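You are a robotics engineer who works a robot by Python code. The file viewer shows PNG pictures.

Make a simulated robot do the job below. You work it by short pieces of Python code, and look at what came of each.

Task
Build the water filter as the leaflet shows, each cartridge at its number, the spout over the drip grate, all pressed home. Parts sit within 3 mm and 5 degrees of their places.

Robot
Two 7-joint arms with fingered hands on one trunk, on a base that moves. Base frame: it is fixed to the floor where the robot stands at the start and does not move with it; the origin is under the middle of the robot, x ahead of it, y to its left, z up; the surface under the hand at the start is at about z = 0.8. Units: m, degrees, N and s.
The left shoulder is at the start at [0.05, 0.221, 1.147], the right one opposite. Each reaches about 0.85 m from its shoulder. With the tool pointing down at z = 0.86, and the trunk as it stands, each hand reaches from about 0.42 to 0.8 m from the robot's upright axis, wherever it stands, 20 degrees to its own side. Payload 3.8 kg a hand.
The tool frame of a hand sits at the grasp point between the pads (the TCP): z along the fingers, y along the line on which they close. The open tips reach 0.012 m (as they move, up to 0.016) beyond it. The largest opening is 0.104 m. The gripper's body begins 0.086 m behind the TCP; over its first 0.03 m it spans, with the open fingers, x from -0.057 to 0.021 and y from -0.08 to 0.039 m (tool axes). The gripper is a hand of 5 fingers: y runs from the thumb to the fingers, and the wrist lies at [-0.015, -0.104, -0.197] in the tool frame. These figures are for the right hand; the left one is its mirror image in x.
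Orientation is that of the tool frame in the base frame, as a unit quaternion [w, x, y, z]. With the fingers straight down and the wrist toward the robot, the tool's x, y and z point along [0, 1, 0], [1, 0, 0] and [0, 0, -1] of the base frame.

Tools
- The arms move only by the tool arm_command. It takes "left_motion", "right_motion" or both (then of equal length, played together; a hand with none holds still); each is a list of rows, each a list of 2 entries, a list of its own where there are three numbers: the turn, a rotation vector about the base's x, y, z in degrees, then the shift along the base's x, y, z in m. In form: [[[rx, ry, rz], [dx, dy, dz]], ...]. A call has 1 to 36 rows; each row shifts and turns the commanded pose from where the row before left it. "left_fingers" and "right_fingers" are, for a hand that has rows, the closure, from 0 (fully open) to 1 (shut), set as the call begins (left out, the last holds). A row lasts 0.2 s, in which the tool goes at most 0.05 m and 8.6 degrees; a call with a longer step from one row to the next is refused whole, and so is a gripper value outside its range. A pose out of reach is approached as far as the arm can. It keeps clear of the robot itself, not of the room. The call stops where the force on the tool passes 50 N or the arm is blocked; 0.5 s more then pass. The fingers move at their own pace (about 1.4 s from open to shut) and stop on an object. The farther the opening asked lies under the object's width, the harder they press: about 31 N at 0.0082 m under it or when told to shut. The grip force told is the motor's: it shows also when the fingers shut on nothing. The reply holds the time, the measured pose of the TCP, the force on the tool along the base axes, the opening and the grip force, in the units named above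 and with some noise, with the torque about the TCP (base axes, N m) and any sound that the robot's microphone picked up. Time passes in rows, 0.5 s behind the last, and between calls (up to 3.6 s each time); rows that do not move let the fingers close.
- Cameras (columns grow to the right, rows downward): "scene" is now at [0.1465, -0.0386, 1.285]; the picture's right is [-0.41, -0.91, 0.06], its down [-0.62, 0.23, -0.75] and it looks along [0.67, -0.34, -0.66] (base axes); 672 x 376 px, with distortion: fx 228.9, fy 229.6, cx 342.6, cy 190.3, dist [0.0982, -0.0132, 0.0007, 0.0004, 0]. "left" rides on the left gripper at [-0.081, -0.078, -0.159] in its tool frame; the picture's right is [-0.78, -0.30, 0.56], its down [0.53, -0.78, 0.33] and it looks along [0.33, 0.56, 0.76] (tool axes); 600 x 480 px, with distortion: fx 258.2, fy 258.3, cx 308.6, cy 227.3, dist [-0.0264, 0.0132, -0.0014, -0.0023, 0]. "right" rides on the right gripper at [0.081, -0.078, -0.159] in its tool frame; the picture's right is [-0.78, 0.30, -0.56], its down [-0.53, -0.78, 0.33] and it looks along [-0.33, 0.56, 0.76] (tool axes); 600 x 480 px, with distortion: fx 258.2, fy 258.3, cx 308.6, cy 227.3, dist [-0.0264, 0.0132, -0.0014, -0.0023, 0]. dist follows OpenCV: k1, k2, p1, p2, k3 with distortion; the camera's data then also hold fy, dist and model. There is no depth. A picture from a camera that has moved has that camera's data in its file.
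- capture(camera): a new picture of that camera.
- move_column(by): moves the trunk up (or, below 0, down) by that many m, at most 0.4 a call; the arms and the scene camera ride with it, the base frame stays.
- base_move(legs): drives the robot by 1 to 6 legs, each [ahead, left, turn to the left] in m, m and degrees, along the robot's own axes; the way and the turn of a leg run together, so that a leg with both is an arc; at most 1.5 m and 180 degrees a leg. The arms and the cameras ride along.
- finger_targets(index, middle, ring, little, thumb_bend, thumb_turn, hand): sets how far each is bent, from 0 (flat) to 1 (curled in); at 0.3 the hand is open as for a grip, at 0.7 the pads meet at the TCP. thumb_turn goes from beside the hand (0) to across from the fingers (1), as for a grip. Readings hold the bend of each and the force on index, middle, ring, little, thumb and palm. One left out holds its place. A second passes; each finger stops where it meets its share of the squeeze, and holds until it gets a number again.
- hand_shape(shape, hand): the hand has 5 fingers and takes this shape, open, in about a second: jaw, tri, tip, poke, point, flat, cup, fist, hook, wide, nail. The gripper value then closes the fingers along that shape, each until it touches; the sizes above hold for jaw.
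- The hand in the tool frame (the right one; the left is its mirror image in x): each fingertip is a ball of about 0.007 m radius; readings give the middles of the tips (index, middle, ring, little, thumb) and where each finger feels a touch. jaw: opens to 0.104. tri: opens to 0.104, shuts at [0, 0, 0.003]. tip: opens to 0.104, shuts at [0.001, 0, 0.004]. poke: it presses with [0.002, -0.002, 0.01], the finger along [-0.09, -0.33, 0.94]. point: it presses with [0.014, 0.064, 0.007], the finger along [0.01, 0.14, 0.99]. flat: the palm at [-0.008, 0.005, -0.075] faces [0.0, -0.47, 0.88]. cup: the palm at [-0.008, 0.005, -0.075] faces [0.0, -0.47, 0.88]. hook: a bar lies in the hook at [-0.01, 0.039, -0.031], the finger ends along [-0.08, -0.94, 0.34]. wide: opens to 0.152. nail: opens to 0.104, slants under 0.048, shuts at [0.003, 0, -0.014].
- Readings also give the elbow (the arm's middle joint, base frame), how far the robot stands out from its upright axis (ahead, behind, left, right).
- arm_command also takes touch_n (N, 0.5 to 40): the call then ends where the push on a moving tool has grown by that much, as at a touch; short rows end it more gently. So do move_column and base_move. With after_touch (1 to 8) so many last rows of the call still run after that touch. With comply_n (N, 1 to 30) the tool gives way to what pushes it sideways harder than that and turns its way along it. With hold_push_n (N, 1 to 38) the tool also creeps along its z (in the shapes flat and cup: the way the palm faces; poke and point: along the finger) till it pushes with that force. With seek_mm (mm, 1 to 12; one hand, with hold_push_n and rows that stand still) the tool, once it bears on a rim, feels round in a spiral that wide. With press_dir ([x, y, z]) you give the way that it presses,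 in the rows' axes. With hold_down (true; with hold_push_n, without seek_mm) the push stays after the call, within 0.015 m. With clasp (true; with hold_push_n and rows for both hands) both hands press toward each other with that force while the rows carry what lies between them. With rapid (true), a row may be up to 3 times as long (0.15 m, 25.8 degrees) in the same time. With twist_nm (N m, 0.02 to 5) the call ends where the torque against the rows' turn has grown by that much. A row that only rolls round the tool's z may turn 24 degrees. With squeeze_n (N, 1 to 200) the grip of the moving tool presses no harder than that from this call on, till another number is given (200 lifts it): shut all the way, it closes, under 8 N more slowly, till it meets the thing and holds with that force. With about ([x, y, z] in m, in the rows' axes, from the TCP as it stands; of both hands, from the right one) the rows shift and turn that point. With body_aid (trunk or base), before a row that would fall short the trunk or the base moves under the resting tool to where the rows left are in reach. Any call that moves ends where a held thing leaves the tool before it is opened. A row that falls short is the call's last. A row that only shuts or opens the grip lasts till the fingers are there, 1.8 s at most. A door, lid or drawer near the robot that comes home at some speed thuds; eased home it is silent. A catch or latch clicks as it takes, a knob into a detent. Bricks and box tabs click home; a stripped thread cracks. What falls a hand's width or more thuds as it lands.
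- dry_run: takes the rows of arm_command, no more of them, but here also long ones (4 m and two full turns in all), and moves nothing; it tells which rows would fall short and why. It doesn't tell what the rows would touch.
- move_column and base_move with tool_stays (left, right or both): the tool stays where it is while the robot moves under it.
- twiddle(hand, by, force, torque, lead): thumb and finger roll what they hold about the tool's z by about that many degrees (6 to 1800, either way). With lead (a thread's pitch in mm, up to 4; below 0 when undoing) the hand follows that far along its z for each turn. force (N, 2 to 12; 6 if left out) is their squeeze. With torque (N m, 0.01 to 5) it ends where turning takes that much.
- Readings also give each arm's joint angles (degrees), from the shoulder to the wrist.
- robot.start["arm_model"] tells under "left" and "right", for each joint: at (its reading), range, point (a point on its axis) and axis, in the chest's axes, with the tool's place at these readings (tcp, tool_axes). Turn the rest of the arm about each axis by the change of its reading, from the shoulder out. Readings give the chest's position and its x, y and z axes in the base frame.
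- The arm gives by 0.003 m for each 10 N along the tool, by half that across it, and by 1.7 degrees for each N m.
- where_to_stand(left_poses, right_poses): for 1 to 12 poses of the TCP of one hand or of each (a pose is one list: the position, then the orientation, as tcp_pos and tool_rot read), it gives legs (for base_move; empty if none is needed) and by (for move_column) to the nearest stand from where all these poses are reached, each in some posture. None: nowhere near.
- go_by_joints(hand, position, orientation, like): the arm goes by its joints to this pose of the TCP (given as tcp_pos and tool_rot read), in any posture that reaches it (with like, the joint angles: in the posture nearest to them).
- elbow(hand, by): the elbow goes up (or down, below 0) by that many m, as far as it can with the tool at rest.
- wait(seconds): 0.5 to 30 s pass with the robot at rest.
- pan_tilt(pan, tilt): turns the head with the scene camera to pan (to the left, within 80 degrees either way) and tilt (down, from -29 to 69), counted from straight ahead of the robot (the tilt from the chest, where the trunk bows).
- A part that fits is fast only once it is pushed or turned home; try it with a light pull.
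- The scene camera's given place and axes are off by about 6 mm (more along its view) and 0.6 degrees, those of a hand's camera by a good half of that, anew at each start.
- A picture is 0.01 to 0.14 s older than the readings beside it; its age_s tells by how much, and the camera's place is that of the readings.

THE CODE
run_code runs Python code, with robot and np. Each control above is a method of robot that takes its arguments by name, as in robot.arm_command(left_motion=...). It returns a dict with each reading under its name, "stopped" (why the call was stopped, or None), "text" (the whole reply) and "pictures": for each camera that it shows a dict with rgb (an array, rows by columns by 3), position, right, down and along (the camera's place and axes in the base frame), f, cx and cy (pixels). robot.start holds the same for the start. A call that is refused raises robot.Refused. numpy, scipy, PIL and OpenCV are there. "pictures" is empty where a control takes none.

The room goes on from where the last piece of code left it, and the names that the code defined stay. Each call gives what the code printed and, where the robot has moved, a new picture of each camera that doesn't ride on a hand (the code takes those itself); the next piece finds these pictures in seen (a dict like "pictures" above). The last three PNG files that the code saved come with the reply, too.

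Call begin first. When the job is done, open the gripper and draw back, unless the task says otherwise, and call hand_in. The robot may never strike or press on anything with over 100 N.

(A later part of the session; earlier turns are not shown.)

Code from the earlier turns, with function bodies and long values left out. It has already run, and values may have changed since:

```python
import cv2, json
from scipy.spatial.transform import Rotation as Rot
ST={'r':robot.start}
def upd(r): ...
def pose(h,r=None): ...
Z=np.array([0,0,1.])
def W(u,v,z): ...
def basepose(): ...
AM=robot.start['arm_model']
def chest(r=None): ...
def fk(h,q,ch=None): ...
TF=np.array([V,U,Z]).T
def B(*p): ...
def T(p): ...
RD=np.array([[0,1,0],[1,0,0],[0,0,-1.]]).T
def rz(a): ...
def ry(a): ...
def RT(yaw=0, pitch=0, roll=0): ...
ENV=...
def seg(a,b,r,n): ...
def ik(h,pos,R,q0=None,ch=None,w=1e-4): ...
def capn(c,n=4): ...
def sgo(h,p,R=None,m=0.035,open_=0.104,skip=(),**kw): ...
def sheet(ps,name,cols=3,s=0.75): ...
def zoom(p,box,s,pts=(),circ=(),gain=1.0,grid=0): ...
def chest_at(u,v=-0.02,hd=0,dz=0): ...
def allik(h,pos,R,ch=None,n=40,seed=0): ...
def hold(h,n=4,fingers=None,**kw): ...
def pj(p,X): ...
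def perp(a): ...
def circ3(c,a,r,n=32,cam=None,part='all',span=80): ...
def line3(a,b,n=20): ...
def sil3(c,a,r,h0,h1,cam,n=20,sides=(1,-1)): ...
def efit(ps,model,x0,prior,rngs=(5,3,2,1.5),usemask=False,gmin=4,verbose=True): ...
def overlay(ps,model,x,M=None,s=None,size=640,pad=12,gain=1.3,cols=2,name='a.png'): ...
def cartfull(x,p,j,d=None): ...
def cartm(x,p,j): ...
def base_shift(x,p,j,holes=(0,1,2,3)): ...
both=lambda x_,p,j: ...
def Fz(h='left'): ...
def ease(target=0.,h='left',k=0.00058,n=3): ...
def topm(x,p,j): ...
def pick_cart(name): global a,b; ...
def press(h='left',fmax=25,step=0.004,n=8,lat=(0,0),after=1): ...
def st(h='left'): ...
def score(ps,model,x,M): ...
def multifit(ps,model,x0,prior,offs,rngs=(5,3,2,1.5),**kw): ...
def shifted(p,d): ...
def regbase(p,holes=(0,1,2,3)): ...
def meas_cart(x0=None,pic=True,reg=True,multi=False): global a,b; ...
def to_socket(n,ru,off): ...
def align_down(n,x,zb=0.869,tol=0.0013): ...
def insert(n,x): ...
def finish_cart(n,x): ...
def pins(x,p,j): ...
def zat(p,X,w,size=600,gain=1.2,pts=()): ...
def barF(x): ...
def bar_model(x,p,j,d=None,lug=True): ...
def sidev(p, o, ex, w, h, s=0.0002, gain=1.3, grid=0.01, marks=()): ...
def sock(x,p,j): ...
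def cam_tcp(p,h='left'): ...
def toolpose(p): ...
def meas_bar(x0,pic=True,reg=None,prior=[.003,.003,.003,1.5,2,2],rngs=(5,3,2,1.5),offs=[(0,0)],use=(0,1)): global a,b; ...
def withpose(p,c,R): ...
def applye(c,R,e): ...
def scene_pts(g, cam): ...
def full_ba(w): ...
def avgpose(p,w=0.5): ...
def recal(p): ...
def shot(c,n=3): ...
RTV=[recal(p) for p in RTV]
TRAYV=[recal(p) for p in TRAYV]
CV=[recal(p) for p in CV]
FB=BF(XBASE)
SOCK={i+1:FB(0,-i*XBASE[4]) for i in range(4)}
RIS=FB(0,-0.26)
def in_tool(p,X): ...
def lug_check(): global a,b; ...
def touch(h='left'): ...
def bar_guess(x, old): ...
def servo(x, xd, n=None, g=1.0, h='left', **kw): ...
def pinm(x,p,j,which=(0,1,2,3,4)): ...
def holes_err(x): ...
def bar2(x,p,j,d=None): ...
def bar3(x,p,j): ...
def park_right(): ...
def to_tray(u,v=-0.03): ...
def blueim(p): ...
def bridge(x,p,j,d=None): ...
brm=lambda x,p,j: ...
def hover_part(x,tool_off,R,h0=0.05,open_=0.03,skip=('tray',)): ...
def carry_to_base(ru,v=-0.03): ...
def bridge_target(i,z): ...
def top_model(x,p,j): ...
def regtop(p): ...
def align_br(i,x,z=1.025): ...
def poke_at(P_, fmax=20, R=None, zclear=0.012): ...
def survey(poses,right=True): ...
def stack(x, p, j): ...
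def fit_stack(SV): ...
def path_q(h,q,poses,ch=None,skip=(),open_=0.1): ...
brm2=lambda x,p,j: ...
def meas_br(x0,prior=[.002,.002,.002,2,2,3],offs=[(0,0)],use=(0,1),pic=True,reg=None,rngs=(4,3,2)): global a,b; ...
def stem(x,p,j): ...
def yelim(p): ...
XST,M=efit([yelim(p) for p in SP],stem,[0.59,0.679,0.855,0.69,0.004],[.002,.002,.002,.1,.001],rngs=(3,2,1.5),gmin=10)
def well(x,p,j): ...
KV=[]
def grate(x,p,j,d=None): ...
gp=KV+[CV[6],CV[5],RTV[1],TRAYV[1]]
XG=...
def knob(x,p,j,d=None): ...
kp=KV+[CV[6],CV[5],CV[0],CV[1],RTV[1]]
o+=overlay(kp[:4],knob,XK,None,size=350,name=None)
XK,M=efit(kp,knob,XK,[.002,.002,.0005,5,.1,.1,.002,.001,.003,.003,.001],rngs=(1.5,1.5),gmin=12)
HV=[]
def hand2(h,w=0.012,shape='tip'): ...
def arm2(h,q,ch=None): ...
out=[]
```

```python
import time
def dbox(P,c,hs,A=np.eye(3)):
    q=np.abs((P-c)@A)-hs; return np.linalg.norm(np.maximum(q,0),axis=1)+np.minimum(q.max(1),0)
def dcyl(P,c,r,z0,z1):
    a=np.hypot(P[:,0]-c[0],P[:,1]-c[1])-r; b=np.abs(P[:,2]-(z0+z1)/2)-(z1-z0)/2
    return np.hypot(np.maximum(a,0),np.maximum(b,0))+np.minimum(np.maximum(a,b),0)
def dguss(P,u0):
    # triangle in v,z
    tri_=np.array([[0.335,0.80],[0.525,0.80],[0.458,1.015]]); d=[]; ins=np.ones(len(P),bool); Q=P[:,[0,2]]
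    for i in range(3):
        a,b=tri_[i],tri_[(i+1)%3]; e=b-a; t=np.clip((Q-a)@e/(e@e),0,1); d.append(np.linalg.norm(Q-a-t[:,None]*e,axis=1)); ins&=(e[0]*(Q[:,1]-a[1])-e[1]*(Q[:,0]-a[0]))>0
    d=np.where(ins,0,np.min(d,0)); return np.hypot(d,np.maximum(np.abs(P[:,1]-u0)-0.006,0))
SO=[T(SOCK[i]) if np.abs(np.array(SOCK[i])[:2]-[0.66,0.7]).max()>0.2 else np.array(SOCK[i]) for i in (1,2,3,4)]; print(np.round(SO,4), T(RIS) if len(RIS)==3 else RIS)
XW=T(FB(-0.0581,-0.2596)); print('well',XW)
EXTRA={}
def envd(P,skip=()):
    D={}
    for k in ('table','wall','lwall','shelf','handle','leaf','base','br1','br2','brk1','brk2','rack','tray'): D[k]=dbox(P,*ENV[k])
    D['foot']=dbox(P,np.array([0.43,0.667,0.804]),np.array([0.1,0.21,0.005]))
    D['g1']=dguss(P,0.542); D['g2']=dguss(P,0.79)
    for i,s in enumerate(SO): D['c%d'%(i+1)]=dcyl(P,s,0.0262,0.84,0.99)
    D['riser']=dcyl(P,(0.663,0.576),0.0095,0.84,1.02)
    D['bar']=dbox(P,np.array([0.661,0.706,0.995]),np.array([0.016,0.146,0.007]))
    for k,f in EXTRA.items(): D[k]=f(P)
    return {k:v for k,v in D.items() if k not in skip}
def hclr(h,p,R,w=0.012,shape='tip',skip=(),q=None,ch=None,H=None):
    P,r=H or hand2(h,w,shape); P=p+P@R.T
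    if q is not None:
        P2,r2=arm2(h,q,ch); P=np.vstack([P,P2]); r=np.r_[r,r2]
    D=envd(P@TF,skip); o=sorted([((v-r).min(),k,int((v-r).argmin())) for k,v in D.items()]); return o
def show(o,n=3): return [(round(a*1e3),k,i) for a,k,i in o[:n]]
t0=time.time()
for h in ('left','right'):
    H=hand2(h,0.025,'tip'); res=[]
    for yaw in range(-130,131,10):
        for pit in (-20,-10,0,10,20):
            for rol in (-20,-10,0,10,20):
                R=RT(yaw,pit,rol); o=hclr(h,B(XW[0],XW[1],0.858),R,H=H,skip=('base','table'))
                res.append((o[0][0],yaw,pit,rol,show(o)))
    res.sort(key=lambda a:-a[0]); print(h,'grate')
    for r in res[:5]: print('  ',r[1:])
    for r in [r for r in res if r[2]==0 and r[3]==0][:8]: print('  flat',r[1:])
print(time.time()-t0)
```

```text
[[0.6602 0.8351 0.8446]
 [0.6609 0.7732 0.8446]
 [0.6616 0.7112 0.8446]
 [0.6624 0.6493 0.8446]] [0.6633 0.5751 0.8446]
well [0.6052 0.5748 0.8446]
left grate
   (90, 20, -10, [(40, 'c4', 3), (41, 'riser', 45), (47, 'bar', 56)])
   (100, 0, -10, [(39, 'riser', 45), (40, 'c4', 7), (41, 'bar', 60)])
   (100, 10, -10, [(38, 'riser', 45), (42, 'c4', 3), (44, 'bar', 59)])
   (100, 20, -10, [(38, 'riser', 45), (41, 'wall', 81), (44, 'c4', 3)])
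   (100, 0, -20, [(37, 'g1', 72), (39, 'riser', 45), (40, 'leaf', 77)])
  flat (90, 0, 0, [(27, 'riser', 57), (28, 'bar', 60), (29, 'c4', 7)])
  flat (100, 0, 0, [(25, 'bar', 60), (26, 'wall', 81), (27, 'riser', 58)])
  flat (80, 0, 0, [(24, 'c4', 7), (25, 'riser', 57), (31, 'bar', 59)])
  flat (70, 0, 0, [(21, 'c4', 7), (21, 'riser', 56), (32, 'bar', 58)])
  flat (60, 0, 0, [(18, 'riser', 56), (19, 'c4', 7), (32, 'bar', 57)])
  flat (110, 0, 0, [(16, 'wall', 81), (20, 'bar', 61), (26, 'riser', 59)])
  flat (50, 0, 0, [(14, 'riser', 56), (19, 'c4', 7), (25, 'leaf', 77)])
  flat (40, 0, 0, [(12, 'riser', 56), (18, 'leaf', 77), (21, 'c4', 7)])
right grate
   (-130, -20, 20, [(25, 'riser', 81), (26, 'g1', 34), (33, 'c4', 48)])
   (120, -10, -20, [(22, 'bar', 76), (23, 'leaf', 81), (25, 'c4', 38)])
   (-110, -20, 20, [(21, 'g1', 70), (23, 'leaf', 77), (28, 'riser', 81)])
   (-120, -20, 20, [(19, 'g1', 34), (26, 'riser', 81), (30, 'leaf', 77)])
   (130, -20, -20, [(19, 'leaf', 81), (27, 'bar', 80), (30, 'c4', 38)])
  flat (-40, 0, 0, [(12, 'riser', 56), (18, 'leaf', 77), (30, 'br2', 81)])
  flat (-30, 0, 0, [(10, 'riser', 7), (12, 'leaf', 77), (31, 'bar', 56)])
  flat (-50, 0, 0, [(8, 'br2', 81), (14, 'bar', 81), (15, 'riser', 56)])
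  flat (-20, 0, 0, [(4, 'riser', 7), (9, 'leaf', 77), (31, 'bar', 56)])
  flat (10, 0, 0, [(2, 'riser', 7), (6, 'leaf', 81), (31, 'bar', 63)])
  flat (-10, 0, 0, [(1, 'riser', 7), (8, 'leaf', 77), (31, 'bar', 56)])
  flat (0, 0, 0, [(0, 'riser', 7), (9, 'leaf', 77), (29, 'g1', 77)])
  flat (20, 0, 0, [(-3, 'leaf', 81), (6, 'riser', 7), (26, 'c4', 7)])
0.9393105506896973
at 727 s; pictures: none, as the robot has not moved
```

```python
for h in ('left','right'):
  for w,yaws in ((0.0216+0.012,(45,135,-45)),(0.037+0.012,(0,90,-90))):
    H=hand2(h,w,'tip'); res=[]
    for yaw in yaws:
        for pit in (-20,-15,-10,-5,0,5,10,15,20):
            for rol in range(-35,36,5):
                # pitch first about horizontal, then roll about pinch axis
                R=RT(yaw+0.7,pit,rol); o=hclr(h,B(XST[0],XST[1],0.868),R,H=H,skip=('base','table'))
                res.append((o[0][0],yaw,pit,rol,show(o)))
    res.sort(key=lambda a:-a[0]); print(h,'knob',w)
    for r in res[:4]: print('  ',r[1:])
    for r in [r for r in res if r[2]==0][:4]: print('  flat',r[1:])
print(chest(), basepose())
for ru in (0.0,0.1,0.2,0.3,0.4):
  for hd in (0,):
    ch=chest_at(ru,-0.03,hd)
    for yaw in (60,75,90):
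        p=B(XW[0],XW[1],0.858); R=RT(yaw); S=allik('left',p,R,ch,n=14)
        out=[]
        for m,q in S:
            if q[1]<90: out.append((hclr('left',p,R,0.025,skip=('base','table'),q=q,ch=ch)[0][0],m,q))
        out.sort(key=lambda a:-min(a[0]*1000,a[1]))
        print(ru,hd,yaw,len(S),[(round(a*1e3),round(m),q.round().tolist(),T(fk('left',q,ch)[2][3]).round(2).tolist()) for a,m,q in out[:1]])
```

```text
left knob 0.033600000000000005
   (135, -15, -35, [(23, 'c4', 45), (27, 'leaf', 77), (37, 'g1', 77)])
   (135, -20, -25, [(23, 'leaf', 77), (23, 'c4', 48), (33, 'br2', 81)])
   (135, -15, -30, [(22, 'c4', 48), (30, 'leaf', 77), (31, 'br2', 81)])
   (135, -20, -20, [(22, 'c4', 48), (24, 'br2', 81), (28, 'leaf', 77)])
  flat (135, 0, -35, [(17, 'c4', 48), (20, 'br2', 81), (22, 'riser', 81)])
  flat (135, 0, -30, [(8, 'br2', 81), (16, 'c4', 48), (25, 'riser', 81)])
  flat (45, 0, 0, [(4, 'leaf', 77), (5, 'c3', 7), (24, 'c4', 56)])
  flat (45, 0, 5, [(3, 'c3', 7), (13, 'leaf', 77), (17, 'c4', 56)])
left knob 0.049
   (90, 0, -15, [(19, 'leaf', 77), (19, 'riser', 81), (25, 'br2', 81)])
   (90, 5, -20, [(16, 'leaf', 77), (22, 'riser', 81), (30, 'bar', 81)])
   (90, 10, -25, [(16, 'g1', 77), (16, 'leaf', 77), (28, 'riser', 81)])
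   (90, 20, -25, [(15, 'g1', 77), (15, 'bar', 81), (24, 'riser', 81)])
  flat (90, 0, -15, [(19, 'leaf', 77), (19, 'riser', 81), (25, 'br2', 81)])
  flat (90, 0, -20, [(10, 'leaf', 77), (31, 'riser', 81), (34, 'c3', 0)])
  flat (90, 0, -10, [(9, 'riser', 81), (20, 'br2', 81), (24, 'bar', 81)])
  flat (90, 0, 10, [(4, 'bar', 85), (4, 'riser', 84), (8, 'c4', 80)])
right knob 0.033600000000000005
   (135, -15, -20, [(20, 'c4', 48), (23, 'leaf', 81), (28, 'c3', 41)])
   (135, -10, -30, [(20, 'c4', 48), (20, 'g1', 81), (35, 'c3', 41)])
   (135, -10, -25, [(19, 'c4', 48), (27, 'bar', 80), (30, 'g1', 81)])
   (135, -5, -35, [(19, 'c4', 48), (28, 'g1', 81), (32, 'bar', 79)])
  flat (135, 0, -35, [(17, 'c4', 48), (19, 'bar', 77), (27, 'riser', 77)])
  flat (135, 0, -30, [(11, 'bar', 78), (16, 'c4', 48), (17, 'riser', 77)])
  flat (135, 0, -25, [(4, 'bar', 79), (8, 'riser', 77), (12, 'c4', 80)])
  flat (-45, 0, -5, [(3, 'c4', 7), (11, 'leaf', 77), (16, 'c3', 56)])
right knob 0.049
   (-90, 20, 25, [(13, 'br1', 81), (13, 'g2', 78), (14, 'bar', 81)])
   (-90, 5, 20, [(11, 'br1', 81), (14, 'leaf', 77), (22, 'g2', 77)])
   (-90, 15, 25, [(11, 'g2', 77), (17, 'br1', 81), (22, 'leaf', 77)])
   (-90, 10, 25, [(9, 'g2', 77), (13, 'leaf', 77), (22, 'br1', 81)])
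  flat (-90, 0, 20, [(8, 'leaf', 77), (17, 'br1', 81), (26, 'g2', 77)])
  flat (-90, 0, 15, [(2, 'br1', 81), (17, 'leaf', 77), (24, 'br2', 81)])
  flat (-90, 0, 25, [(0, 'leaf', 77), (12, 'g2', 77), (33, 'br1', 81)])
  flat (0, 0, -25, [(-6, 'c3', 7), (-5, 'leaf', 77), (12, 'c4', 38)])
(array([-0.0786,  0.0798,  1.253 ]), array([[ 0.6637,  0.7473,  0.0316],
       [-0.7465,  0.6644, -0.0356],
       [-0.0476,  0.    ,  0.9989]])) (array([-0.0676,  0.0683,  0.    ]), -48.4)
0.0 0 60 0 []
0.0 0 75 0 []
0.0 0 90 0 []
0.1 0 60 12 [(-3, 0, [91.0, 6.0, 147.0, 38.0, 3.0, 29.0, -121.0], [0.28, 0.37, 1.22])]
0.1 0 75 13 [(-7, 9, [77.0, 10.0, 121.0, 11.0, 26.0, 53.0, -106.0], [0.26, 0.39, 1.16])]
0.1 0 90 0 []
0.2 0 60 12 [(0, 0, [96.0, -8.0, 147.0, 51.0, -2.0, 28.0, -108.0], [0.29, 0.4, 1.24])]
0.2 0 75 13 [(7, 3, [90.0, -7.0, 144.0, 38.0, -2.0, 45.0, -94.0], [0.28, 0.4, 1.21])]
0.2 0 90 0 []
0.3 0 60 12 [(-4, 0, [93.0, -23.0, 137.0, 53.0, 11.0, 34.0, -105.0], [0.27, 0.43, 1.23])]
0.3 0 75 13 [(5, 14, [88.0, 11.0, -133.0, 39.0, -96.0, 69.0, -67.0], [0.28, 0.56, 1.21])]
0.3 0 90 0 []
0.4 0 60 11 [(-4, 15, [89.0, 5.0, -132.0, 46.0, -100.0, 67.0, -68.0], [0.28, 0.63, 1.21])]
0.4 0 75 13 [(0, 12, [82.0, -5.0, -135.0, 23.0, -90.0, 75.0, -68.0], [0.27, 0.57, 1.18])]
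0.4 0 90 0 []
at 727 s; pictures: none, as the robot has not moved
```

```python
print([l for l in ST['r']['text'].split('\n') if l.startswith(('stands','trunk','chest','head'))])
rgL=np.array(AM['left']['range'])
def swivel(h,p,R,ch,n=10,seed=0):
    S=allik(h,p,R,ch,n=n,seed=seed); return [(m,q) for m,q in S if q[1]<90]
def best_post(h,p,R,ch,w,shape='tip',n=10,skip=('base','table')):
    H=hand2(h,w,shape); out=[]
    for m,q in swivel(h,p,R,ch,n):
        o=hclr(h,p,R,skip=skip,q=q,ch=ch,H=H); out.append((o[0][0],m,q,o))
    out.sort(key=lambda a:-min(a[0]*1000,a[1]*2)); return out
t0=time.time()
for name,p,R,w in (('knob',B(XST[0],XST[1],0.868),RT(90.7,0,-15),0.049),('grate',B(XW[0],XW[1],0.858),RT(85,0,0),0.025)):
  for hd in (20,40,60):
    for ru in (0.1,0.25,0.4):
      for dz in (0,):
        ch=chest_at(ru,-0.03,hd,dz); o=best_post('left',p,R,ch,w,n=8)
        print(name,hd,ru,dz,len(o),[(show(oo,2),round(m),q.round().tolist(),T(fk('left',q,ch)[2][3]).round(2).tolist()) for a,m,q,oo in o[:1]])
print(time.time()-t0)
```

```text
['trunk travel left (down, up): [-0.325, 0.132]', 'stands out: [0.653, 0.389, 0.491, 0.382]', 'chest position: [-0.0786, 0.0798, 1.253]', 'chest axes: [[0.6637, -0.7465, -0.0476], [0.7473, 0.6644, 0.0], [0.0316, -0.0356, 0.9989]]', 'head pan, tilt: [0.1, 34.9]']
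knob 20 0.1 0 0 []
knob 20 0.25 0 0 []
knob 20 0.4 0 0 []
knob 40 0.1 0 0 []
knob 40 0.25 0 0 []
knob 40 0.4 0 0 []
knob 60 0.1 0 0 []
knob 60 0.25 0 0 []
knob 60 0.4 0 0 []
grate 20 0.1 0 0 []
grate 20 0.25 0 0 []
grate 20 0.4 0 0 []
grate 40 0.1 0 0 []
grate 40 0.25 0 0 []
grate 40 0.4 0 0 []
grate 60 0.1 0 0 []
grate 60 0.25 0 0 []
grate 60 0.4 0 0 []
23.969135999679565
at 727 s; pictures: none, as the robot has not moved
```

```python
t0=time.time()
for name,p,R,w in (('knob',B(XST[0],XST[1],0.868),RT(90.7,0,-15),0.049),('grate',B(XW[0],XW[1],0.858),RT(85,0,0),0.025)):
  for hd in (0,-20):
    for ru in (0.0,0.15,0.3,0.45):
      for dz in (0,0.12):
        ch=chest_at(ru,-0.03,hd,dz); o=best_post('left',p,R,ch,w,n=8)
        print(name,hd,ru,dz,len(o),[(show(oo,2),round(m),q.round().tolist(),T(fk('left',q,ch)[2][3]).round(2).tolist()) for a,m,q,oo in o[:1]])
print(time.time()-t0)
print(T(fk('left',ST['r']['left_joint angles'])[2]).round(3) if False else (fk('left',ST['r']['left_joint angles'])[2]@TF).round(3))
```

```text
knob 0 0.0 0 0 []
knob 0 0.0 0.12 0 []
knob 0 0.15 0 7 [([(-18, 'leaf', 95), (19, 'riser', 81)], 27, [84.0, 38.0, -120.0, 40.0, -111.0, 56.0, -62.0], [0.23, 0.53, 1.2])]
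knob 0 0.15 0.12 0 []
knob 0 0.3 0 7 [([(-17, 'leaf', 95), (19, 'riser', 81)], 32, [85.0, 34.0, -115.0, 58.0, -122.0, 72.0, -44.0], [0.25, 0.66, 1.2])]
knob 0 0.3 0.12 7 [([(-17, 'leaf', 95), (19, 'riser', 81)], 2, [60.0, 5.0, -8.0, 4.0, -36.0, -54.0, 116.0], [0.25, 0.54, 1.24])]
knob 0 0.45 0 6 [([(-27, 'leaf', 95), (19, 'riser', 81)], 0, [47.0, 5.0, -30.0, 56.0, 164.0, 95.0, -66.0], [0.21, 0.68, 1.06])]
knob 0 0.45 0.12 0 []
knob -20 0.0 0 0 []
knob -20 0.0 0.12 0 []
knob -20 0.15 0 6 [([(-18, 'leaf', 95), (19, 'riser', 81)], 47, [58.0, 78.0, -82.0, 68.0, 49.0, -63.0, 125.0], [0.23, 0.59, 1.2])]
knob -20 0.15 0.12 5 [([(-7, 'leaf', 94), (19, 'riser', 81)], 39, [57.0, 59.0, -104.0, 41.0, -121.0, 45.0, -50.0], [0.28, 0.52, 1.26])]
knob -20 0.3 0 7 [([(-19, 'leaf', 95), (19, 'riser', 81)], 32, [60.0, 71.0, -82.0, 83.0, 43.0, -81.0, 140.0], [0.26, 0.71, 1.19])]
knob -20 0.3 0.12 7 [([(-7, 'leaf', 95), (19, 'riser', 81)], 29, [58.0, 57.0, -96.0, 62.0, -135.0, 65.0, -33.0], [0.29, 0.66, 1.26])]
knob -20 0.45 0 7 [([(-14, 'leaf', 95), (19, 'riser', 81)], 23, [74.0, 54.0, -96.0, 83.0, -131.0, 92.0, -27.0], [0.32, 0.79, 1.18])]
knob -20 0.45 0.12 6 [([(-8, 'leaf', 89), (19, 'riser', 81)], 36, [69.0, 40.0, -111.0, 62.0, -126.0, 74.0, -21.0], [0.33, 0.73, 1.27])]
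grate 0 0.0 0 0 []
grate 0 0.0 0.12 0 []
grate 0 0.15 0 0 []
grate 0 0.15 0.12 0 []
grate 0 0.3 0 7 [([(3, 'leaf', 97), (26, 'riser', 57)], 13, [81.0, 3.0, -134.0, 19.0, -89.0, 75.0, -70.0], [0.28, 0.51, 1.17])]
grate 0 0.3 0.12 0 []
grate 0 0.45 0 0 []
grate 0 0.45 0.12 0 []
grate -20 0.0 0 6 [([(19, 'leaf', 96), (26, 'riser', 57)], 29, [58.0, 30.0, 68.0, 31.0, -72.0, -59.0, 58.0], [0.32, 0.29, 1.12])]
grate -20 0.0 0.12 0 []
grate -20 0.15 0 6 [([(16, 'leaf', 97), (26, 'riser', 57)], 24, [56.0, 1.0, 69.0, 62.0, -78.0, -65.0, 56.0], [0.3, 0.3, 1.08])]
grate -20 0.15 0.12 7 [([(26, 'riser', 57), (26, 'c4', 7)], 19, [68.0, 41.0, -128.0, 29.0, -93.0, 55.0, -67.0], [0.32, 0.44, 1.25])]
grate -20 0.3 0 7 [([(16, 'leaf', 97), (26, 'riser', 57)], 30, [83.0, 50.0, -109.0, 67.0, -116.0, 85.0, -49.0], [0.33, 0.62, 1.2])]
grate -20 0.3 0.12 7 [([(26, 'riser', 57), (26, 'c4', 7)], 17, [74.0, 31.0, -130.0, 40.0, -97.0, 65.0, -50.0], [0.34, 0.54, 1.27])]
grate -20 0.45 0 7 [([(26, 'riser', 57), (26, 'c4', 7)], 16, [92.0, 24.0, -131.0, 55.0, -92.0, 82.0, -41.0], [0.36, 0.65, 1.23])]
grate -20 0.45 0.12 0 []
54.334516763687134
[[-0.071  0.147  1.251]
 [-0.071  0.216  1.251]
 [-0.02   0.279  1.217]
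 [ 0.121  0.407  1.138]
 [ 0.212  0.347  1.136]
 [ 0.361  0.182  1.155]
 [ 0.382  0.207  1.111]]
at 727 s; pictures: none, as the robot has not moved
```

```python
upd(robot.pan_tilt(pan=0,tilt=69)); p1=capn('scene',2)
upd(robot.pan_tilt(pan=45,tilt=60)); p2=capn('scene',2)
upd(robot.pan_tilt(pan=-45,tilt=60)); p3=capn('scene',2)
upd(robot.pan_tilt(pan=0,tilt=35))
sheet([p1,p2,p3],'a.png',2,1.2)
print(robot.start['text'] if 'text' in robot.start else robot.start.keys())
```

```text
time_s: 0.0
left_tcp_pos: [0.4608, 0.1755, 1.1141]
left_tool_rot: [-0.001, 0.706, 0.708, 0.0]
left_contact_force: [-0.1, 0.0, -0.1]
left_moment: [-0.01, -0.03, -0.01]
left_gripper_width: 0.1037
left_finger_force: 0.0
left_shape: jaw
left_bend: [0.3, 0.3, 0.3, 0.3, 0.3, 0.97]
left_finger forces: [0.0, 0.0, 0.1, 0.1, 0.0, 0.0]
left_fingertips: [[-0.0053, 0.0576, 0.0035], [0.0116, 0.0592, 0.0036], [0.0287, 0.0601, 0.0003], [0.0427, 0.057, -0.019], [-0.0005, -0.0591, 0.0023]]
left_joint angles: [80.2, 48.0, -38.3, 123.3, 63.4, -111.3, 54.1]
left_elbow: [0.2621, 0.4259, 1.1055]
right_tcp_pos: [0.4454, -0.2207, 1.0406]
right_tool_rot: [0.001, 0.707, 0.707, 0.0]
right_contact_force: [0.1, 0.0, -0.5]
right_moment: [0.0, 0.04, -0.02]
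right_gripper_width: 0.1034
right_finger_force: 0.1
right_shape: jaw
right_bend: [0.3, 0.3, 0.3, 0.3, 0.3, 0.97]
right_finger forces: [0.0, 0.0, 0.0, 0.1, 0.0, 0.0]
right_fingertips: [[0.0058, 0.0583, 0.0029], [-0.0103, 0.0589, 0.0042], [-0.028, 0.0589, 0.0005], [-0.043, 0.0566, -0.0193], [0.0003, -0.0581, 0.0013]]
right_joint angles: [-4.5, 121.3, 25.0, 132.7, 85.8, -55.7, 63.7]
right_elbow: [0.1117, -0.4642, 1.297]
trunk travel left (down, up): [-0.225, 0.231]
robot x, y, heading: [-0.0003, 0.0023, 0.2]
stands out: [0.536, 0.321, 0.503, 0.543]
chest position: [0.0114, 0.0005, 1.1519]
chest axes: [[0.99, 0.0, -0.141], [0.0, 1.0, 0.0], [0.141, 0.0, 0.99]]
head pan, tilt: [-24.3, 33.7]
at 733 s; pictures: scene, a.png
```

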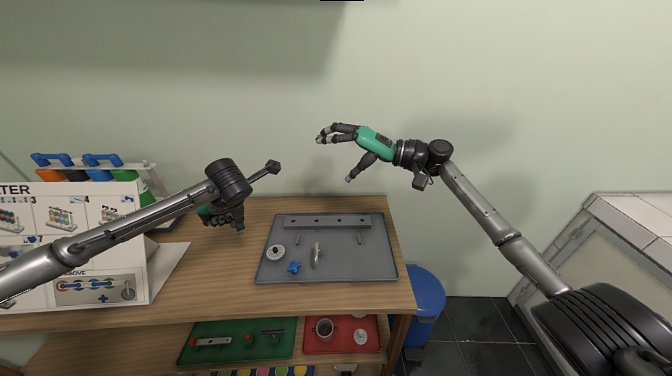

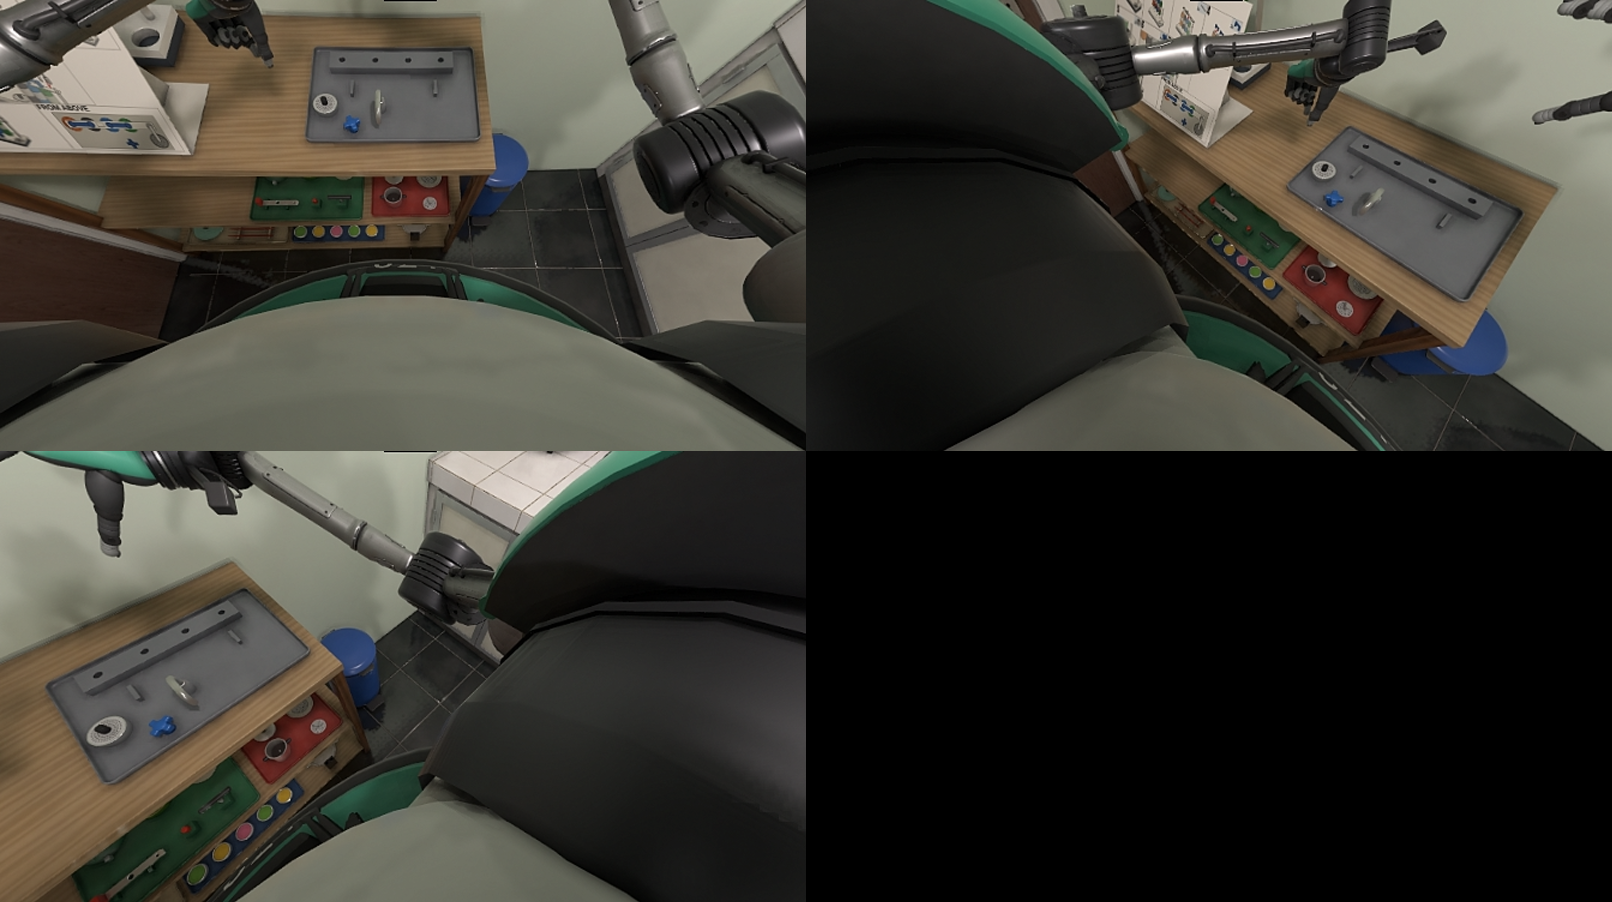

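```python
from scipy.optimize import minimize
def chest_m(u,v,hd,z):
    x=0.0114-0.27*(z-1.152) if z<1.253 else -0.016-0.2*(z-1.253); tl=max(0,8.1-53*(z-1.152))
    Rr=rz(-48+hd); return W(u,v,0)+Rr@np.array([x,0,z]), Rr@ry(tl)
print(chest_m(-0.005,-0.096,-0.4,1.253),chest())
AX={h:(np.array([np.array(a)/np.linalg.norm(a) for a in AM[h]['axis']]),np.array(AM[h]['point']),np.array(AM[h]['at']),np.array(AM[h]['tcp']),np.array(AM[h]['tool_axes']).T) for h in ('left','right')}
def ffk(h,q,ch):
    ax,pt,at,tcp,ta=AX[h]; Rs=Rot.from_rotvec(ax*np.radians(q-at)[:,None]).as_matrix(); R=ch[1].copy(); t=ch[0].copy(); pts=[]; axs=[]
    for i in range(7):
        pts.append(R@pt[i]+t); axs.append(R@ax[i]); t=t+R@(pt[i]-Rs[i]@pt[i]); R=R@Rs[i]
    return R@tcp+t,R@ta,np.array(pts),np.array(axs)
_l4,_l7,_l5=[np.linspace(0,1,n)[:,None] for n in (4,9,6)]
_ra=np.r_[[0.032]*4,[0.027]*9,[0.033]*6,[0.075],[0.05]*6]
def farm(pts,axs):
    fa=pts[5]-pts[4]; fa/=np.linalg.norm(fa); a=pts[5]-fa*0.14
    return np.vstack([pts[5]+axs[5]*0.024*(2*_l4-1),pts[5]-fa*0.14*_l7,a+(pts[4]-a)*_l5,pts[3][None],pts[1]+(pts[3]-pts[1])*_l5]),_ra
def clr_all(h,q,ch,H,skip=('base','table')):
    p,R,pts,axs=ffk(h,np.array(q,float),ch); P2,r2=farm(pts,axs); P=np.vstack([p+H[0]@R.T,P2]); r=np.r_[H[1],r2]; D=envd(P@TF,skip)
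    return p,R,{k:v-r for k,v in D.items()}
def vmax(hd): a=np.radians(abs(hd)); return -0.03-(0.30*np.cos(a)+0.2*np.sin(a)-0.30)
def opt(h,tgt,yaw0,ytol,ptol,w,shape,seed,x0=None):
    H=hand2(h,w,shape); rg=np.array(AM[h]['range']); rs=np.random.RandomState(seed)
    sc=np.r_[[60.]*7,0.3,0.3,60,0.3]
    if x0 is None:
        ru=rs.uniform(0.0,0.45) if h=='left' else rs.uniform(0.3,0.6); hd=rs.uniform(-30,0) if h=='left' else rs.uniform(0,30); z=rs.uniform(1.2,1.37)
        q,e=ik(h,tgt,RT(yaw0,0,rs.uniform(-20,10)),rg[:,0]+(rg[:,1]-rg[:,0])*(0.2+0.6*rs.rand(7)),chest_m(ru,vmax(hd),hd,z),w=1e-4); x0=np.r_[q,ru,0,hd,z]
    cache={}
    def ev(y):
        k=y.tobytes()
        if k not in cache:
            x=y*sc; ch=chest_m(x[7],vmax(x[9])+x[8],x[9],x[10]); p,R,D=clr_all(h,x[:7],ch,H); d=np.concatenate(list(D.values())); m=d.min()
            ya=T(R[:,1]); cache[k]=(m-0.002*np.log(np.exp(-(d-m)/0.002).sum()),p-tgt,(np.degrees(np.arctan2(ya[1],ya[0]))-yaw0+180)%360-180,np.degrees(np.arcsin(ya[2])),R[2,2])
        return cache[k]
    lo=np.r_[rg[:,0]+12,-0.2 ,-0.15,-50,1.1]; hi=np.r_[rg[:,1]-12,0.62 if h=='right' else 0.5,0,50,1.37]; hi[1]=88; lo[3]=22
    s=minimize(lambda y:-ev(y)[0]*20,np.clip(x0,lo,hi)/sc,method='SLSQP',bounds=list(zip(lo/sc,hi/sc)),constraints=[{'type':'eq','fun':lambda y:ev(y)[1]*10},{'type':'ineq','fun':lambda y:np.r_[ytol-ev(y)[2],ytol+ev(y)[2],ptol-ev(y)[3],ptol+ev(y)[3],(-0.6-ev(y)[4])*60]/60}],options={'maxiter':60,'ftol':1e-4,'eps':1e-5})
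    x=s.x*sc; e=ev(s.x); ch=chest_m(x[7],vmax(x[9])+x[8],x[9],x[10]); p,R,D=clr_all(h,x[:7],ch,H)
    o=sorted([(v.min(),k,int(v.argmin())) for k,v in D.items()]); ok=np.linalg.norm(e[1])<0.001 and abs(e[2])<ytol+.5 and abs(e[3])<ptol+.5
    return (o[0][0] if ok else -1),x,o,R
def eul(R):
    a=Rot.from_matrix(TF.T@R@RD.T).as_euler('ZXY',degrees=True); return np.round([a[0],-a[2],a[1]],1)  # yaw,pitch,roll
t0=time.time(); KN=B(XST[0],XST[1],0.868); OPT={}
for h,yaw0,w,pt in (('left',90.7,0.045,5),('left',45.7,0.03,8),('left',135.7,0.03,8),('right',90.7,0.045,5),('right',135.7,0.03,8),('right',45.7,0.03,8)):
    rs=sorted([opt(h,KN,yaw0,3,pt,w,'tip',s) for s in range(6)],key=lambda a:-a[0]); OPT[h,yaw0]=rs
    for c,x,o,R in rs[:2]: print(h,yaw0,round(c*1e3),'q',x[:7].round(),'stand',x[7:].round(2),'ypr',eul(R),show(o,4))
    if time.time()-t0>150: break
print(time.time()-t0)
```

```text
(array([-0.0786,  0.08  ,  1.253 ]), array([[ 0.6632,  0.7478,  0.0318],
       [-0.7469,  0.6639, -0.0358],
       [-0.0479,  0.    ,  0.9989]])) (array([-0.0786,  0.0799,  1.253 ]), array([[ 0.6637,  0.7473,  0.0317],
       [-0.7465,  0.6645, -0.0355],
       [-0.0476, -0.0001,  0.9989]]))
left 90.7 12 q [  49.   45.  135.   42. -107.  -34.   58.] stand [  0.2   -0.   -50.     1.37] ypr [88.1 -3.8 -6.7] [(12, 'br2', 81), (13, 'riser', 81), (15, 'leaf', 96), (25, 'bar', 81)]
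left 90.7 12 q [ 51.  18.  62.  22. -74. -78. 103.] stand [  0.5   -0.   -41.71   1.37] ypr [93.5 -2.5  3.9] [(12, 'bar', 81), (12, 'br2', 81), (13, 'riser', 81), (15, 'leaf', 99)]
left 45.7 4 q [-17.  74. -41.  29. 114. -25.  44.] stand [  0.18  -0.01 -50.     1.37] ypr [48.9 -8.  -1.2] [(4, 'c3', 56), (6, 'leaf', 90), (26, 'riser', 81), (28, 'c4', 56)]
left 45.7 4 q [  56.   85. -131.   38.  136.  -26.   43.] stand [  0.2   -0.04 -47.69   1.31] ypr [48.9 -8.  -1.1] [(4, 'c3', 56), (6, 'leaf', 90), (26, 'riser', 81), (28, 'c4', 56)]
left 135.7 20 q [  85.   66. -135.   71.  -97.   78.   28.] stand [  0.5    0.   -50.     1.31] ypr [138.5  -9.4 -31.8] [(20, 'c4', 48), (20, 'br2', 81), (21, 'leaf', 97), (37, 'c3', 45)]
left 135.7 20 q [  71.   73. -135.   61.  -95.   61.   16.] stand [  0.34  -0.   -50.     1.36] ypr [137.9  -9.4 -31.3] [(20, 'br2', 81), (20, 'c4', 48), (21, 'leaf', 96), (37, 'c3', 45)]
right 90.7 -2 q [ 61.  35. -79.  26. 133. -53. -96.] stand [ 0.62 -0.01 35.12  1.31] ypr [93.1  5.  -6.5] [(-2, 'leaf', 81), (0, 'c3', 38), (4, 'c4', 74), (14, 'bar', 80)]
right 90.7 -2 q [ 67.  33. -94.  29. 143. -51. -95.] stand [ 0.62  0.   31.27  1.3 ] ypr [93.1  5.  -6.6] [(-2, 'leaf', 81), (0, 'c3', 38), (4, 'c4', 74), (14, 'bar', 80)]
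right 135.7 21 q [ 85.   8. -76.  40. -51.  43.  51.] stand [ 0.37 -0.   18.3   1.1 ] ypr [124.7  10.  -52.5] [(21, 'c4', 48), (26, 'g1', 81), (29, 'leaf', 98), (36, 'c3', 45)]
right 135.7 20 q [101.  12. 135.  82. -73. -77. 160.] stand [ 0.62 -0.   50.    1.25] ypr [139.3  -9.9 -35.9] [(20, 'c4', 48), (23, 'leaf', 97), (24, 'g1', 81), (37, 'c3', 45)]
right 45.7 -18 q [  96.   39. -135.   68. -127.   20. -109.] stand [ 0.39 -0.   50.    1.25] ypr [48.3  7.3 -3. ] [(-18, 'leaf', 81), (-2, 'c4', 70), (14, 'c3', 7), (15, 'g1', 92)]
right 45.7 -19 q [ 66. -11.  81.  22. -57. -38. -55.] stand [ 0.62 -0.04 21.94  1.3 ] ypr [ 49.5  -3.6 -12.4] [(-19, 'leaf', 81), (1, 'c3', 34), (6, 'c4', 38), (16, 'bar', 34)]
31.713632345199585
at 733 s; pictures: none, as the robot has not moved
```

```python
def opt2(h,tgt,yaw0,ytol,ptol,w,shape,seed,hdr=(-0.01,0.01),zr=(1.15,1.3),ur=(-0.2,0.5),tilt=65,jm=15,x0=None,skip=('base','table')):
    H=hand2(h,w,shape); rg=np.array(AM[h]['range']); rs=np.random.RandomState(seed)
    sc=np.r_[[60.]*7,0.3,0.3,60,0.3]
    if x0 is None:
        ru=rs.uniform(*ur); hd=rs.uniform(*hdr); z=rs.uniform(*zr)
        q,e=ik(h,tgt,RT(yaw0+rs.uniform(-1,1)*ytol*.7,0,rs.uniform(-40,10)),rg[:,0]+(rg[:,1]-rg[:,0])*(0.2+0.6*rs.rand(7)),chest_m(ru,vmax(hd),hd,z),w=1e-4); x0=np.r_[q,ru,0,hd,z]
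    cache={}
    def ev(y):
        k=y.tobytes()
        if k not in cache:
            x=y*sc; ch=chest_m(x[7],vmax(x[9])+x[8],x[9],x[10]); p,R,D=clr_all(h,x[:7],ch,H,skip); d=np.concatenate(list(D.values())); m=d.min()
            ya=T(R[:,1]); cache[k]=(m-0.002*np.log(np.exp(-(d-m)/0.002).sum()),p-tgt,(np.degrees(np.arctan2(ya[1],ya[0]))-yaw0+180)%360-180,np.degrees(np.arcsin(ya[2])),R[2,2])
        return cache[k]
    lo=np.r_[rg[:,0]+jm,ur[0],-0.15,hdr[0],zr[0]]; hi=np.r_[rg[:,1]-jm,ur[1],0,hdr[1],zr[1]]; hi[1]=88; lo[3]=30
    s=minimize(lambda y:-ev(y)[0]*20,np.clip(x0,lo,hi)/sc,method='SLSQP',bounds=list(zip(lo/sc,hi/sc)),constraints=[{'type':'eq','fun':lambda y:ev(y)[1]*10},{'type':'ineq','fun':lambda y:np.r_[ytol-ev(y)[2],ytol+ev(y)[2],ptol-ev(y)[3],ptol+ev(y)[3],(-np.cos(np.radians(tilt))-ev(y)[4])*60]/60}],options={'maxiter':60,'ftol':1e-4,'eps':1e-5})
    x=s.x*sc; e=ev(s.x); ch=chest_m(x[7],vmax(x[9])+x[8],x[9],x[10]); p,R,D=clr_all(h,x[:7],ch,H,skip)
    o=sorted([(v.min(),k,int(v.argmin())) for k,v in D.items()]); ok=np.linalg.norm(e[1])<0.001 and abs(e[2])<ytol+.5 and abs(e[3])<ptol+.5
    return (o[0][0] if ok else -1),x,o,R
def rep(tag,rs,h,n=3):
    rs=sorted(rs,key=lambda a:-a[0])
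    for c,x,o,R in rs[:n]: print(tag,h,round(c*1e3),'q',x[:7].round(),'stand',x[7:].round(2),'ypr',eul(R),show(o,4),'elb',T(ffk(h,x[:7],chest_m(x[7],vmax(x[9])+x[8],x[9],x[10]))[2][3]).round(2))
    return rs
GW=B(XW[0],XW[1],0.857); t0=time.time()
OPT['kr']=rep('knob',[opt2('right',KN,135.7,2,2,0.03,'tip',s,ur=(0.2,0.65)) for s in range(10)],'right')
OPT['kr2']=rep('knob hd',[opt2('right',KN,135.7,2,2,0.03,'tip',s,hdr=(0,20),ur=(0.2,0.65)) for s in range(10)],'right')
OPT['kl']=rep('knob',[opt2('left',KN,135.7,2,2,0.03,'tip',s,hdr=(-25,0),zr=(1.1,1.37)) for s in range(10)],'left')
OPT['gl']=rep('grate',[opt2('left',GW,70,60,2,0.025,'tip',s,tilt=30) for s in range(10)],'left')
OPT['gr']=rep('grate',[opt2('right',GW,110,50,2,0.025,'tip',s,ur=(0.2,0.65),tilt=50) for s in range(10)],'right')
print(time.time()-t0)
```

```text
knob right 21 q [  74.    5.  -80.   48.  141.  -41. -157.] stand [ 0.5  -0.    0.01  1.15] ypr [130.5   4.7 -64.9] [(21, 'c4', 48), (22, 'leaf', 98), (24, 'foot', 81), (27, 'g1', 81)] elb [0.29 0.28 1.03]
knob right 21 q [ 74.   6. -80.  49. -40.  41.  23.] stand [ 0.5  -0.    0.01  1.15] ypr [130.5   4.7 -64.9] [(21, 'c4', 48), (22, 'leaf', 98), (24, 'foot', 81), (27, 'g1', 81)] elb [0.29 0.28 1.03]
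knob right 21 q [ 75.   5. -81.  48. -38.  41.  22.] stand [ 0.5  -0.    0.    1.15] ypr [130.5   4.7 -64.9] [(21, 'c4', 48), (22, 'leaf', 98), (24, 'foot', 81), (27, 'g1', 81)] elb [0.29 0.28 1.03]
knob hd right 21 q [ 72.  21. -72.  53. -46.  36.  32.] stand [ 0.43  0.   20.    1.15] ypr [129.7   4.4 -63.1] [(21, 'c4', 48), (25, 'g1', 81), (27, 'leaf', 98), (30, 'foot', 81)] elb [0.31 0.26 1.03]
knob hd right 21 q [ 78.  21. -85.  51. -29.  33.  25.] stand [ 0.43  0.   20.    1.15] ypr [129.8   4.4 -63.1] [(21, 'c4', 48), (25, 'g1', 81), (26, 'leaf', 98), (30, 'foot', 81)] elb [0.32 0.26 1.05]
knob hd right 21 q [ 73.  19. -74.  50. -44.  35.  31.] stand [ 0.42  0.   20.    1.15] ypr [129.8   4.4 -63. ] [(21, 'c4', 48), (25, 'g1', 81), (27, 'leaf', 98), (30, 'foot', 81)] elb [0.31 0.26 1.03]
knob left 21 q [ 75.  29.  84.  53.  80.  44. -66.] stand [  0.01   0.   -25.     1.1 ] ypr [136.2  -3.2 -51.2] [(21, 'c4', 48), (26, 'g1', 80), (28, 'leaf', 98), (36, 'c3', 45)] elb [0.33 0.24 0.99]
knob left 20 q [ 70.  38.  68.  33. -95. -48. 127.] stand [ -0.05   0.   -20.45   1.1 ] ypr [131.    3.3 -53.3] [(20, 'c4', 48), (24, 'g1', 80), (26, 'leaf', 98), (36, 'c3', 45)] elb [0.3  0.26 0.99]
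knob left 20 q [ 65.  44.  69.  34. -89. -49. 125.] stand [ -0.04  -0.   -25.     1.1 ] ypr [131.1   3.3 -52.7] [(20, 'c4', 48), (25, 'g1', 80), (27, 'leaf', 98), (36, 'c3', 45)] elb [0.31 0.26 0.99]
grate left 36 q [  85.   -7.   85.   46. -114.  -60.   86.] stand [ 0.05 -0.    0.    1.15] ypr [108.3   2.1 -15.6] [(36, 'riser', 45), (38, 'leaf', 97), (42, 'g1', 70), (45, 'c4', 3)] elb [0.31 0.26 1.08]
grate left 36 q [ 75.  -8.  63.  50. -93. -68.  85.] stand [ 0.07 -0.   -0.01  1.15] ypr [108.7   2.1 -16.5] [(36, 'riser', 45), (38, 'leaf', 97), (41, 'g1', 70), (46, 'c4', 3)] elb [0.3  0.27 1.04]
grate left 14 q [ 100.   14. -132.   44.   92.  -82.  116.] stand [ 0.3  -0.   -0.01  1.19] ypr [85.9 -2.   3.1] [(14, 'leaf', 99), (22, 'riser', 58), (24, 'bar', 60), (25, 'c4', 7)] elb [0.3  0.57 1.18]
grate right 32 q [  93.   22. -118.   60.  -13.   35.   41.] stand [0.58 0.   0.   1.19] ypr [113.7   2.6 -40.1] [(32, 'riser', 45), (37, 'leaf', 92), (38, 'g1', 56), (47, 'c4', 38)] elb [0.29 0.28 1.15]
grate right 32 q [ 70.   7. -83.  37. -52.  46.  51.] stand [ 0.52 -0.    0.01  1.23] ypr [114.7   2.6 -39.6] [(32, 'riser', 45), (37, 'leaf', 92), (39, 'g1', 56), (47, 'c4', 38)] elb [0.27 0.29 1.12]
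grate right 32 q [ 71.   8. -87.  38. -48.  44.  50.] stand [ 0.52 -0.   -0.01  1.23] ypr [114.6   2.6 -39.9] [(32, 'riser', 45), (36, 'leaf', 92), (39, 'g1', 56), (47, 'c4', 38)] elb [0.27 0.29 1.12]
32.324490785598755
at 733 s; pictures: none, as the robot has not moved
```

```python
print(ST['r']['left_joint angles'],ST['r']['right_joint angles'])
EXTRA['spout']=lambda P:dbox(P,*ENV['spout']); EXTRA['knob']=lambda P:dcyl(P,XK,0.02,0.8,0.829)
def path_sim(h,wps,q,ch,w=0.025,shape='tip',n=4,skip=('base','table','tray')):
    H=hand2(h,w,shape)
    for (p0,R0_),(p1,R1) in zip(wps[:1]+wps[:-1],wps):
        rv=Rot.from_matrix(R1@R0_.T).as_rotvec(); worst=None
        for t in np.linspace(0,1,n+1)[1:]:
            p=p0+(p1-p0)*t; R=Rot.from_rotvec(rv*t).as_matrix()@R0_; q,e=ik(h,p,R,q,ch)
            _,_,D=clr_all(h,q,ch,H,skip); o=sorted([(v.min(),k,int(v.argmin())) for k,v in D.items()])
            if worst is None or o[0][0]<worst[0][0]: worst=o
        print(T(p).round(3),eul(R),q.round(),'e',round(e,3),'elb',T(ffk(h,q,ch)[2][3]).round(2),show(worst))
    return q
for ru in (0.05,0.0):
  ch=chest_m(ru,-0.03,0,1.15); RG=RT(100,0,-15)
  for q0 in ([85,-7,85,46,-114,-60,86],[75,-8,63,50,-93,-68,85]):
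    print(ru)
    path_sim('left',[(GW,RG),(GW+Z*0.035,RG),(B(0.605,0.42,0.90),RG),(B(0.55,0.28,0.90),RT(70,0,-15)),(B(0.468,0.183,0.88),RT(50,0,-15))],np.array(q0,float),ch)
```

```text
[58.5, 46.4, -62.8, 100.5, 30.8, -98.6, 93.8] [50.6, 20.1, -31.9, 69.9, 119.1, -54.7, -72.7]
0.05
[0.605 0.575 0.857] [100.  -0. -15.] [  87.  -10.   89.   54. -109.  -53.   71.] e 0.0 elb [0.31 0.25 1.09] [(21, 'leaf', 96), (39, 'riser', 45), (41, 'c4', 3)]
[0.605 0.575 0.892] [100.  -0. -15.] [  90.  -11.   88.   57. -110.  -55.   68.] e 0.0 elb [0.31 0.25 1.1 ] [(20, 'leaf', 96), (39, 'riser', 45), (41, 'c4', 3)]
[0.605 0.42  0.9  ] [100.  -0. -15.] [ 65. -23.  42.  70. -80. -81.  75.] e 0.0 elb [0.27 0.18 1.01] [(32, 'leaf', 89), (44, 'bar', 56), (44, 'riser', 0)]
[0.55 0.28 0.9 ] [ 70.  -0. -15.] [ 36. -23.   6. 101. -52. -92.  55.] e 0.0 elb [0.17 0.16 0.92] [(75, 'leaf', 34), (97, 'wall', 81), (112, 'foot', 0)]
[0.468 0.183 0.88 ] [ 50.   0. -15.] [ 14. -23. -13. 120. -45. -93.  47.] e 0.0 elb [0.08 0.15 0.88] [(56, 'knob', 45), (83, 'spout', 48), (90, 'rack', 0)]
0.05
[0.605 0.575 0.857] [100.  -0. -15.] [ 76.  -7.  66.  54. -87. -63.  69.] e 0.0 elb [0.3  0.26 1.04] [(21, 'leaf', 96), (39, 'riser', 45), (41, 'c4', 3)]
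[0.605 0.575 0.892] [100.  -0. -15.] [ 78.  -8.  65.  57. -87. -66.  66.] e 0.0 elb [0.3  0.26 1.06] [(17, 'leaf', 96), (39, 'riser', 45), (41, 'c4', 3)]
[0.605 0.42  0.9  ] [100.  -0. -15.] [ 65. -23.  42.  70. -80. -81.  75.] e 0.0 elb [0.27 0.18 1.01] [(31, 'leaf', 89), (44, 'bar', 56), (44, 'riser', 0)]
[0.55 0.28 0.9 ] [ 70.  -0. -15.] [ 36. -23.   6. 101. -52. -92.  55.] e 0.0 elb [0.17 0.16 0.92] [(75, 'leaf', 34), (97, 'wall', 81), (112, 'foot', 0)]
[0.468 0.183 0.88 ] [ 50.   0. -15.] [ 14. -23. -13. 120. -45. -93.  47.] e 0.0 elb [0.08 0.15 0.88] [(56, 'knob', 45), (83, 'spout', 48), (90, 'rack', 0)]
0.0
[0.605 0.575 0.857] [100.  -0. -15.] [  87.    0.   89.   44. -110.  -53.   71.] e 0.0 elb [0.31 0.25 1.09] [(21, 'leaf', 96), (39, 'riser', 45), (41, 'c4', 3)]
[0.605 0.575 0.892] [100.  -0. -15.] [  90.   -1.   88.   47. -110.  -55.   68.] e 0.0 elb [0.31 0.25 1.11] [(20, 'leaf', 96), (39, 'riser', 45), (41, 'c4', 3)]
[0.605 0.42  0.9  ] [100.  -0. -15.] [ 75. -23.  60.  68. -90. -71.  70.] e 0.0 elb [0.28 0.13 1.05] [(32, 'leaf', 89), (44, 'bar', 56), (44, 'riser', 0)]
[0.55 0.28 0.9 ] [ 70.  -0. -15.] [ 38. -23.  14. 102. -51. -88.  48.] e 0.0 elb [0.18 0.11 0.92] [(75, 'leaf', 34), (97, 'wall', 81), (112, 'foot', 0)]
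[0.468 0.183 0.88 ] [ 50.   0. -15.] [ 15. -23.  -4. 124. -41. -91.  39.] e 0.0 elb [0.08 0.1  0.88] [(56, 'knob', 45), (83, 'spout', 48), (90, 'rack', 0)]
0.0
[0.605 0.575 0.857] [100.  -0. -15.] [ 78.   2.  67.  44. -86. -61.  70.] e 0.0 elb [0.3  0.26 1.05] [(21, 'leaf', 96), (39, 'riser', 45), (41, 'c4', 3)]
[0.605 0.575 0.892] [100.  -0. -15.] [ 81.   1.  67.  47. -87. -64.  67.] e 0.0 elb [0.3  0.25 1.07] [(17, 'leaf', 96), (39, 'riser', 45), (41, 'c4', 3)]
[0.605 0.42  0.9  ] [100.  -0. -15.] [ 75. -23.  60.  68. -90. -71.  70.] e 0.0 elb [0.28 0.13 1.05] [(31, 'leaf', 89), (44, 'bar', 56), (44, 'riser', 0)]
[0.55 0.28 0.9 ] [ 70.  -0. -15.] [ 38. -23.  14. 102. -51. -88.  48.] e 0.0 elb [0.18 0.11 0.92] [(75, 'leaf', 34), (97, 'wall', 81), (112, 'foot', 0)]
[0.468 0.183 0.88 ] [ 50.   0. -15.] [ 15. -23.  -4. 124. -41. -91.  39.] e 0.0 elb [0.08 0.1  0.88] [(56, 'knob', 45), (83, 'spout', 48), (90, 'rack', 0)]
at 733 s; pictures: none, as the robot has not moved
```

```python
EXTRA.clear()
OPT['kl0']=rep('knob',[opt2('left',KN,135.7,1,1,0.03,'tip',s,zr=(1.05,1.15),ur=(-0.1,0.2),tilt=60) for s in range(12)],'left',4)
OPT['kl10']=rep('knob',[opt2('left',KN,135.7,1,1,0.03,'tip',s,hdr=(-12,-11.9),zr=(1.05,1.15),ur=(-0.1,0.2),tilt=60) for s in range(12)],'left',4)
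upd(robot.pan_tilt(pan=-80,tilt=45)); p1=capn('scene',2); upd(robot.pan_tilt(pan=80,tilt=45)); p2=capn('scene',2); upd(robot.pan_tilt(pan=0,tilt=35))
sheet([p1,p2],'a.png',2,1.2)
```

```text
knob left 20 q [ 79.  14.  53.  46. -86. -55. 118.] stand [-0.05 -0.   -0.    1.05] ypr [135.8  -1.4 -53.3] [(20, 'c4', 48), (25, 'g1', 80), (30, 'leaf', 98), (35, 'c3', 45)] elb [0.31 0.26 0.94]
knob left 20 q [101.  -3.  98.  59.  37.  36. -53.] stand [-0.   -0.   -0.01  1.05] ypr [136.   -1.6 -52.9] [(20, 'c4', 48), (26, 'g1', 80), (31, 'leaf', 97), (35, 'c3', 45)] elb [0.34 0.24 1.02]
knob left 20 q [ 82.   0.  71.  55.  73.  48. -60.] stand [ 0.    0.   -0.01  1.08] ypr [136.   -1.7 -52.8] [(20, 'c4', 48), (26, 'g1', 80), (30, 'leaf', 98), (35, 'c3', 45)] elb [0.32 0.25 0.98]
knob left 20 q [ 82.  18.  55.  38. -91. -53. 122.] stand [-0.07 -0.   -0.    1.05] ypr [134.7   0.  -53.6] [(20, 'c4', 48), (25, 'g1', 80), (29, 'leaf', 98), (35, 'c3', 45)] elb [0.3  0.26 0.96]
knob left 20 q [ 78.  33.  56.  35. -85. -53. 121.] stand [ -0.07  -0.   -11.9    1.05] ypr [134.7   0.  -53.4] [(20, 'c4', 48), (26, 'g1', 80), (29, 'leaf', 98), (35, 'c3', 45)] elb [0.31 0.26 0.96]
knob left 20 q [ 79.  33.  57.  35. -87. -52. 121.] stand [ -0.07  -0.   -11.9    1.05] ypr [134.5   0.3 -53.5] [(20, 'c4', 48), (25, 'g1', 80), (30, 'leaf', 98), (35, 'c3', 45)] elb [0.31 0.26 0.96]
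knob left 20 q [ 79.  35.  55.  32. -86. -53. 123.] stand [ -0.07  -0.   -11.91   1.05] ypr [133.9   1.  -53.6] [(20, 'c4', 48), (25, 'g1', 80), (29, 'leaf', 98), (35, 'c3', 45)] elb [0.3  0.26 0.96]
knob left 20 q [101.  33. 107.  31.  20.  39. -44.] stand [ -0.08  -0.   -12.     1.05] ypr [133.6   1.3 -53.7] [(20, 'c4', 48), (25, 'g1', 80), (28, 'leaf', 98), (35, 'c3', 45)] elb [0.32 0.25 1.02]
at 740 s; pictures: scene, a.png
```

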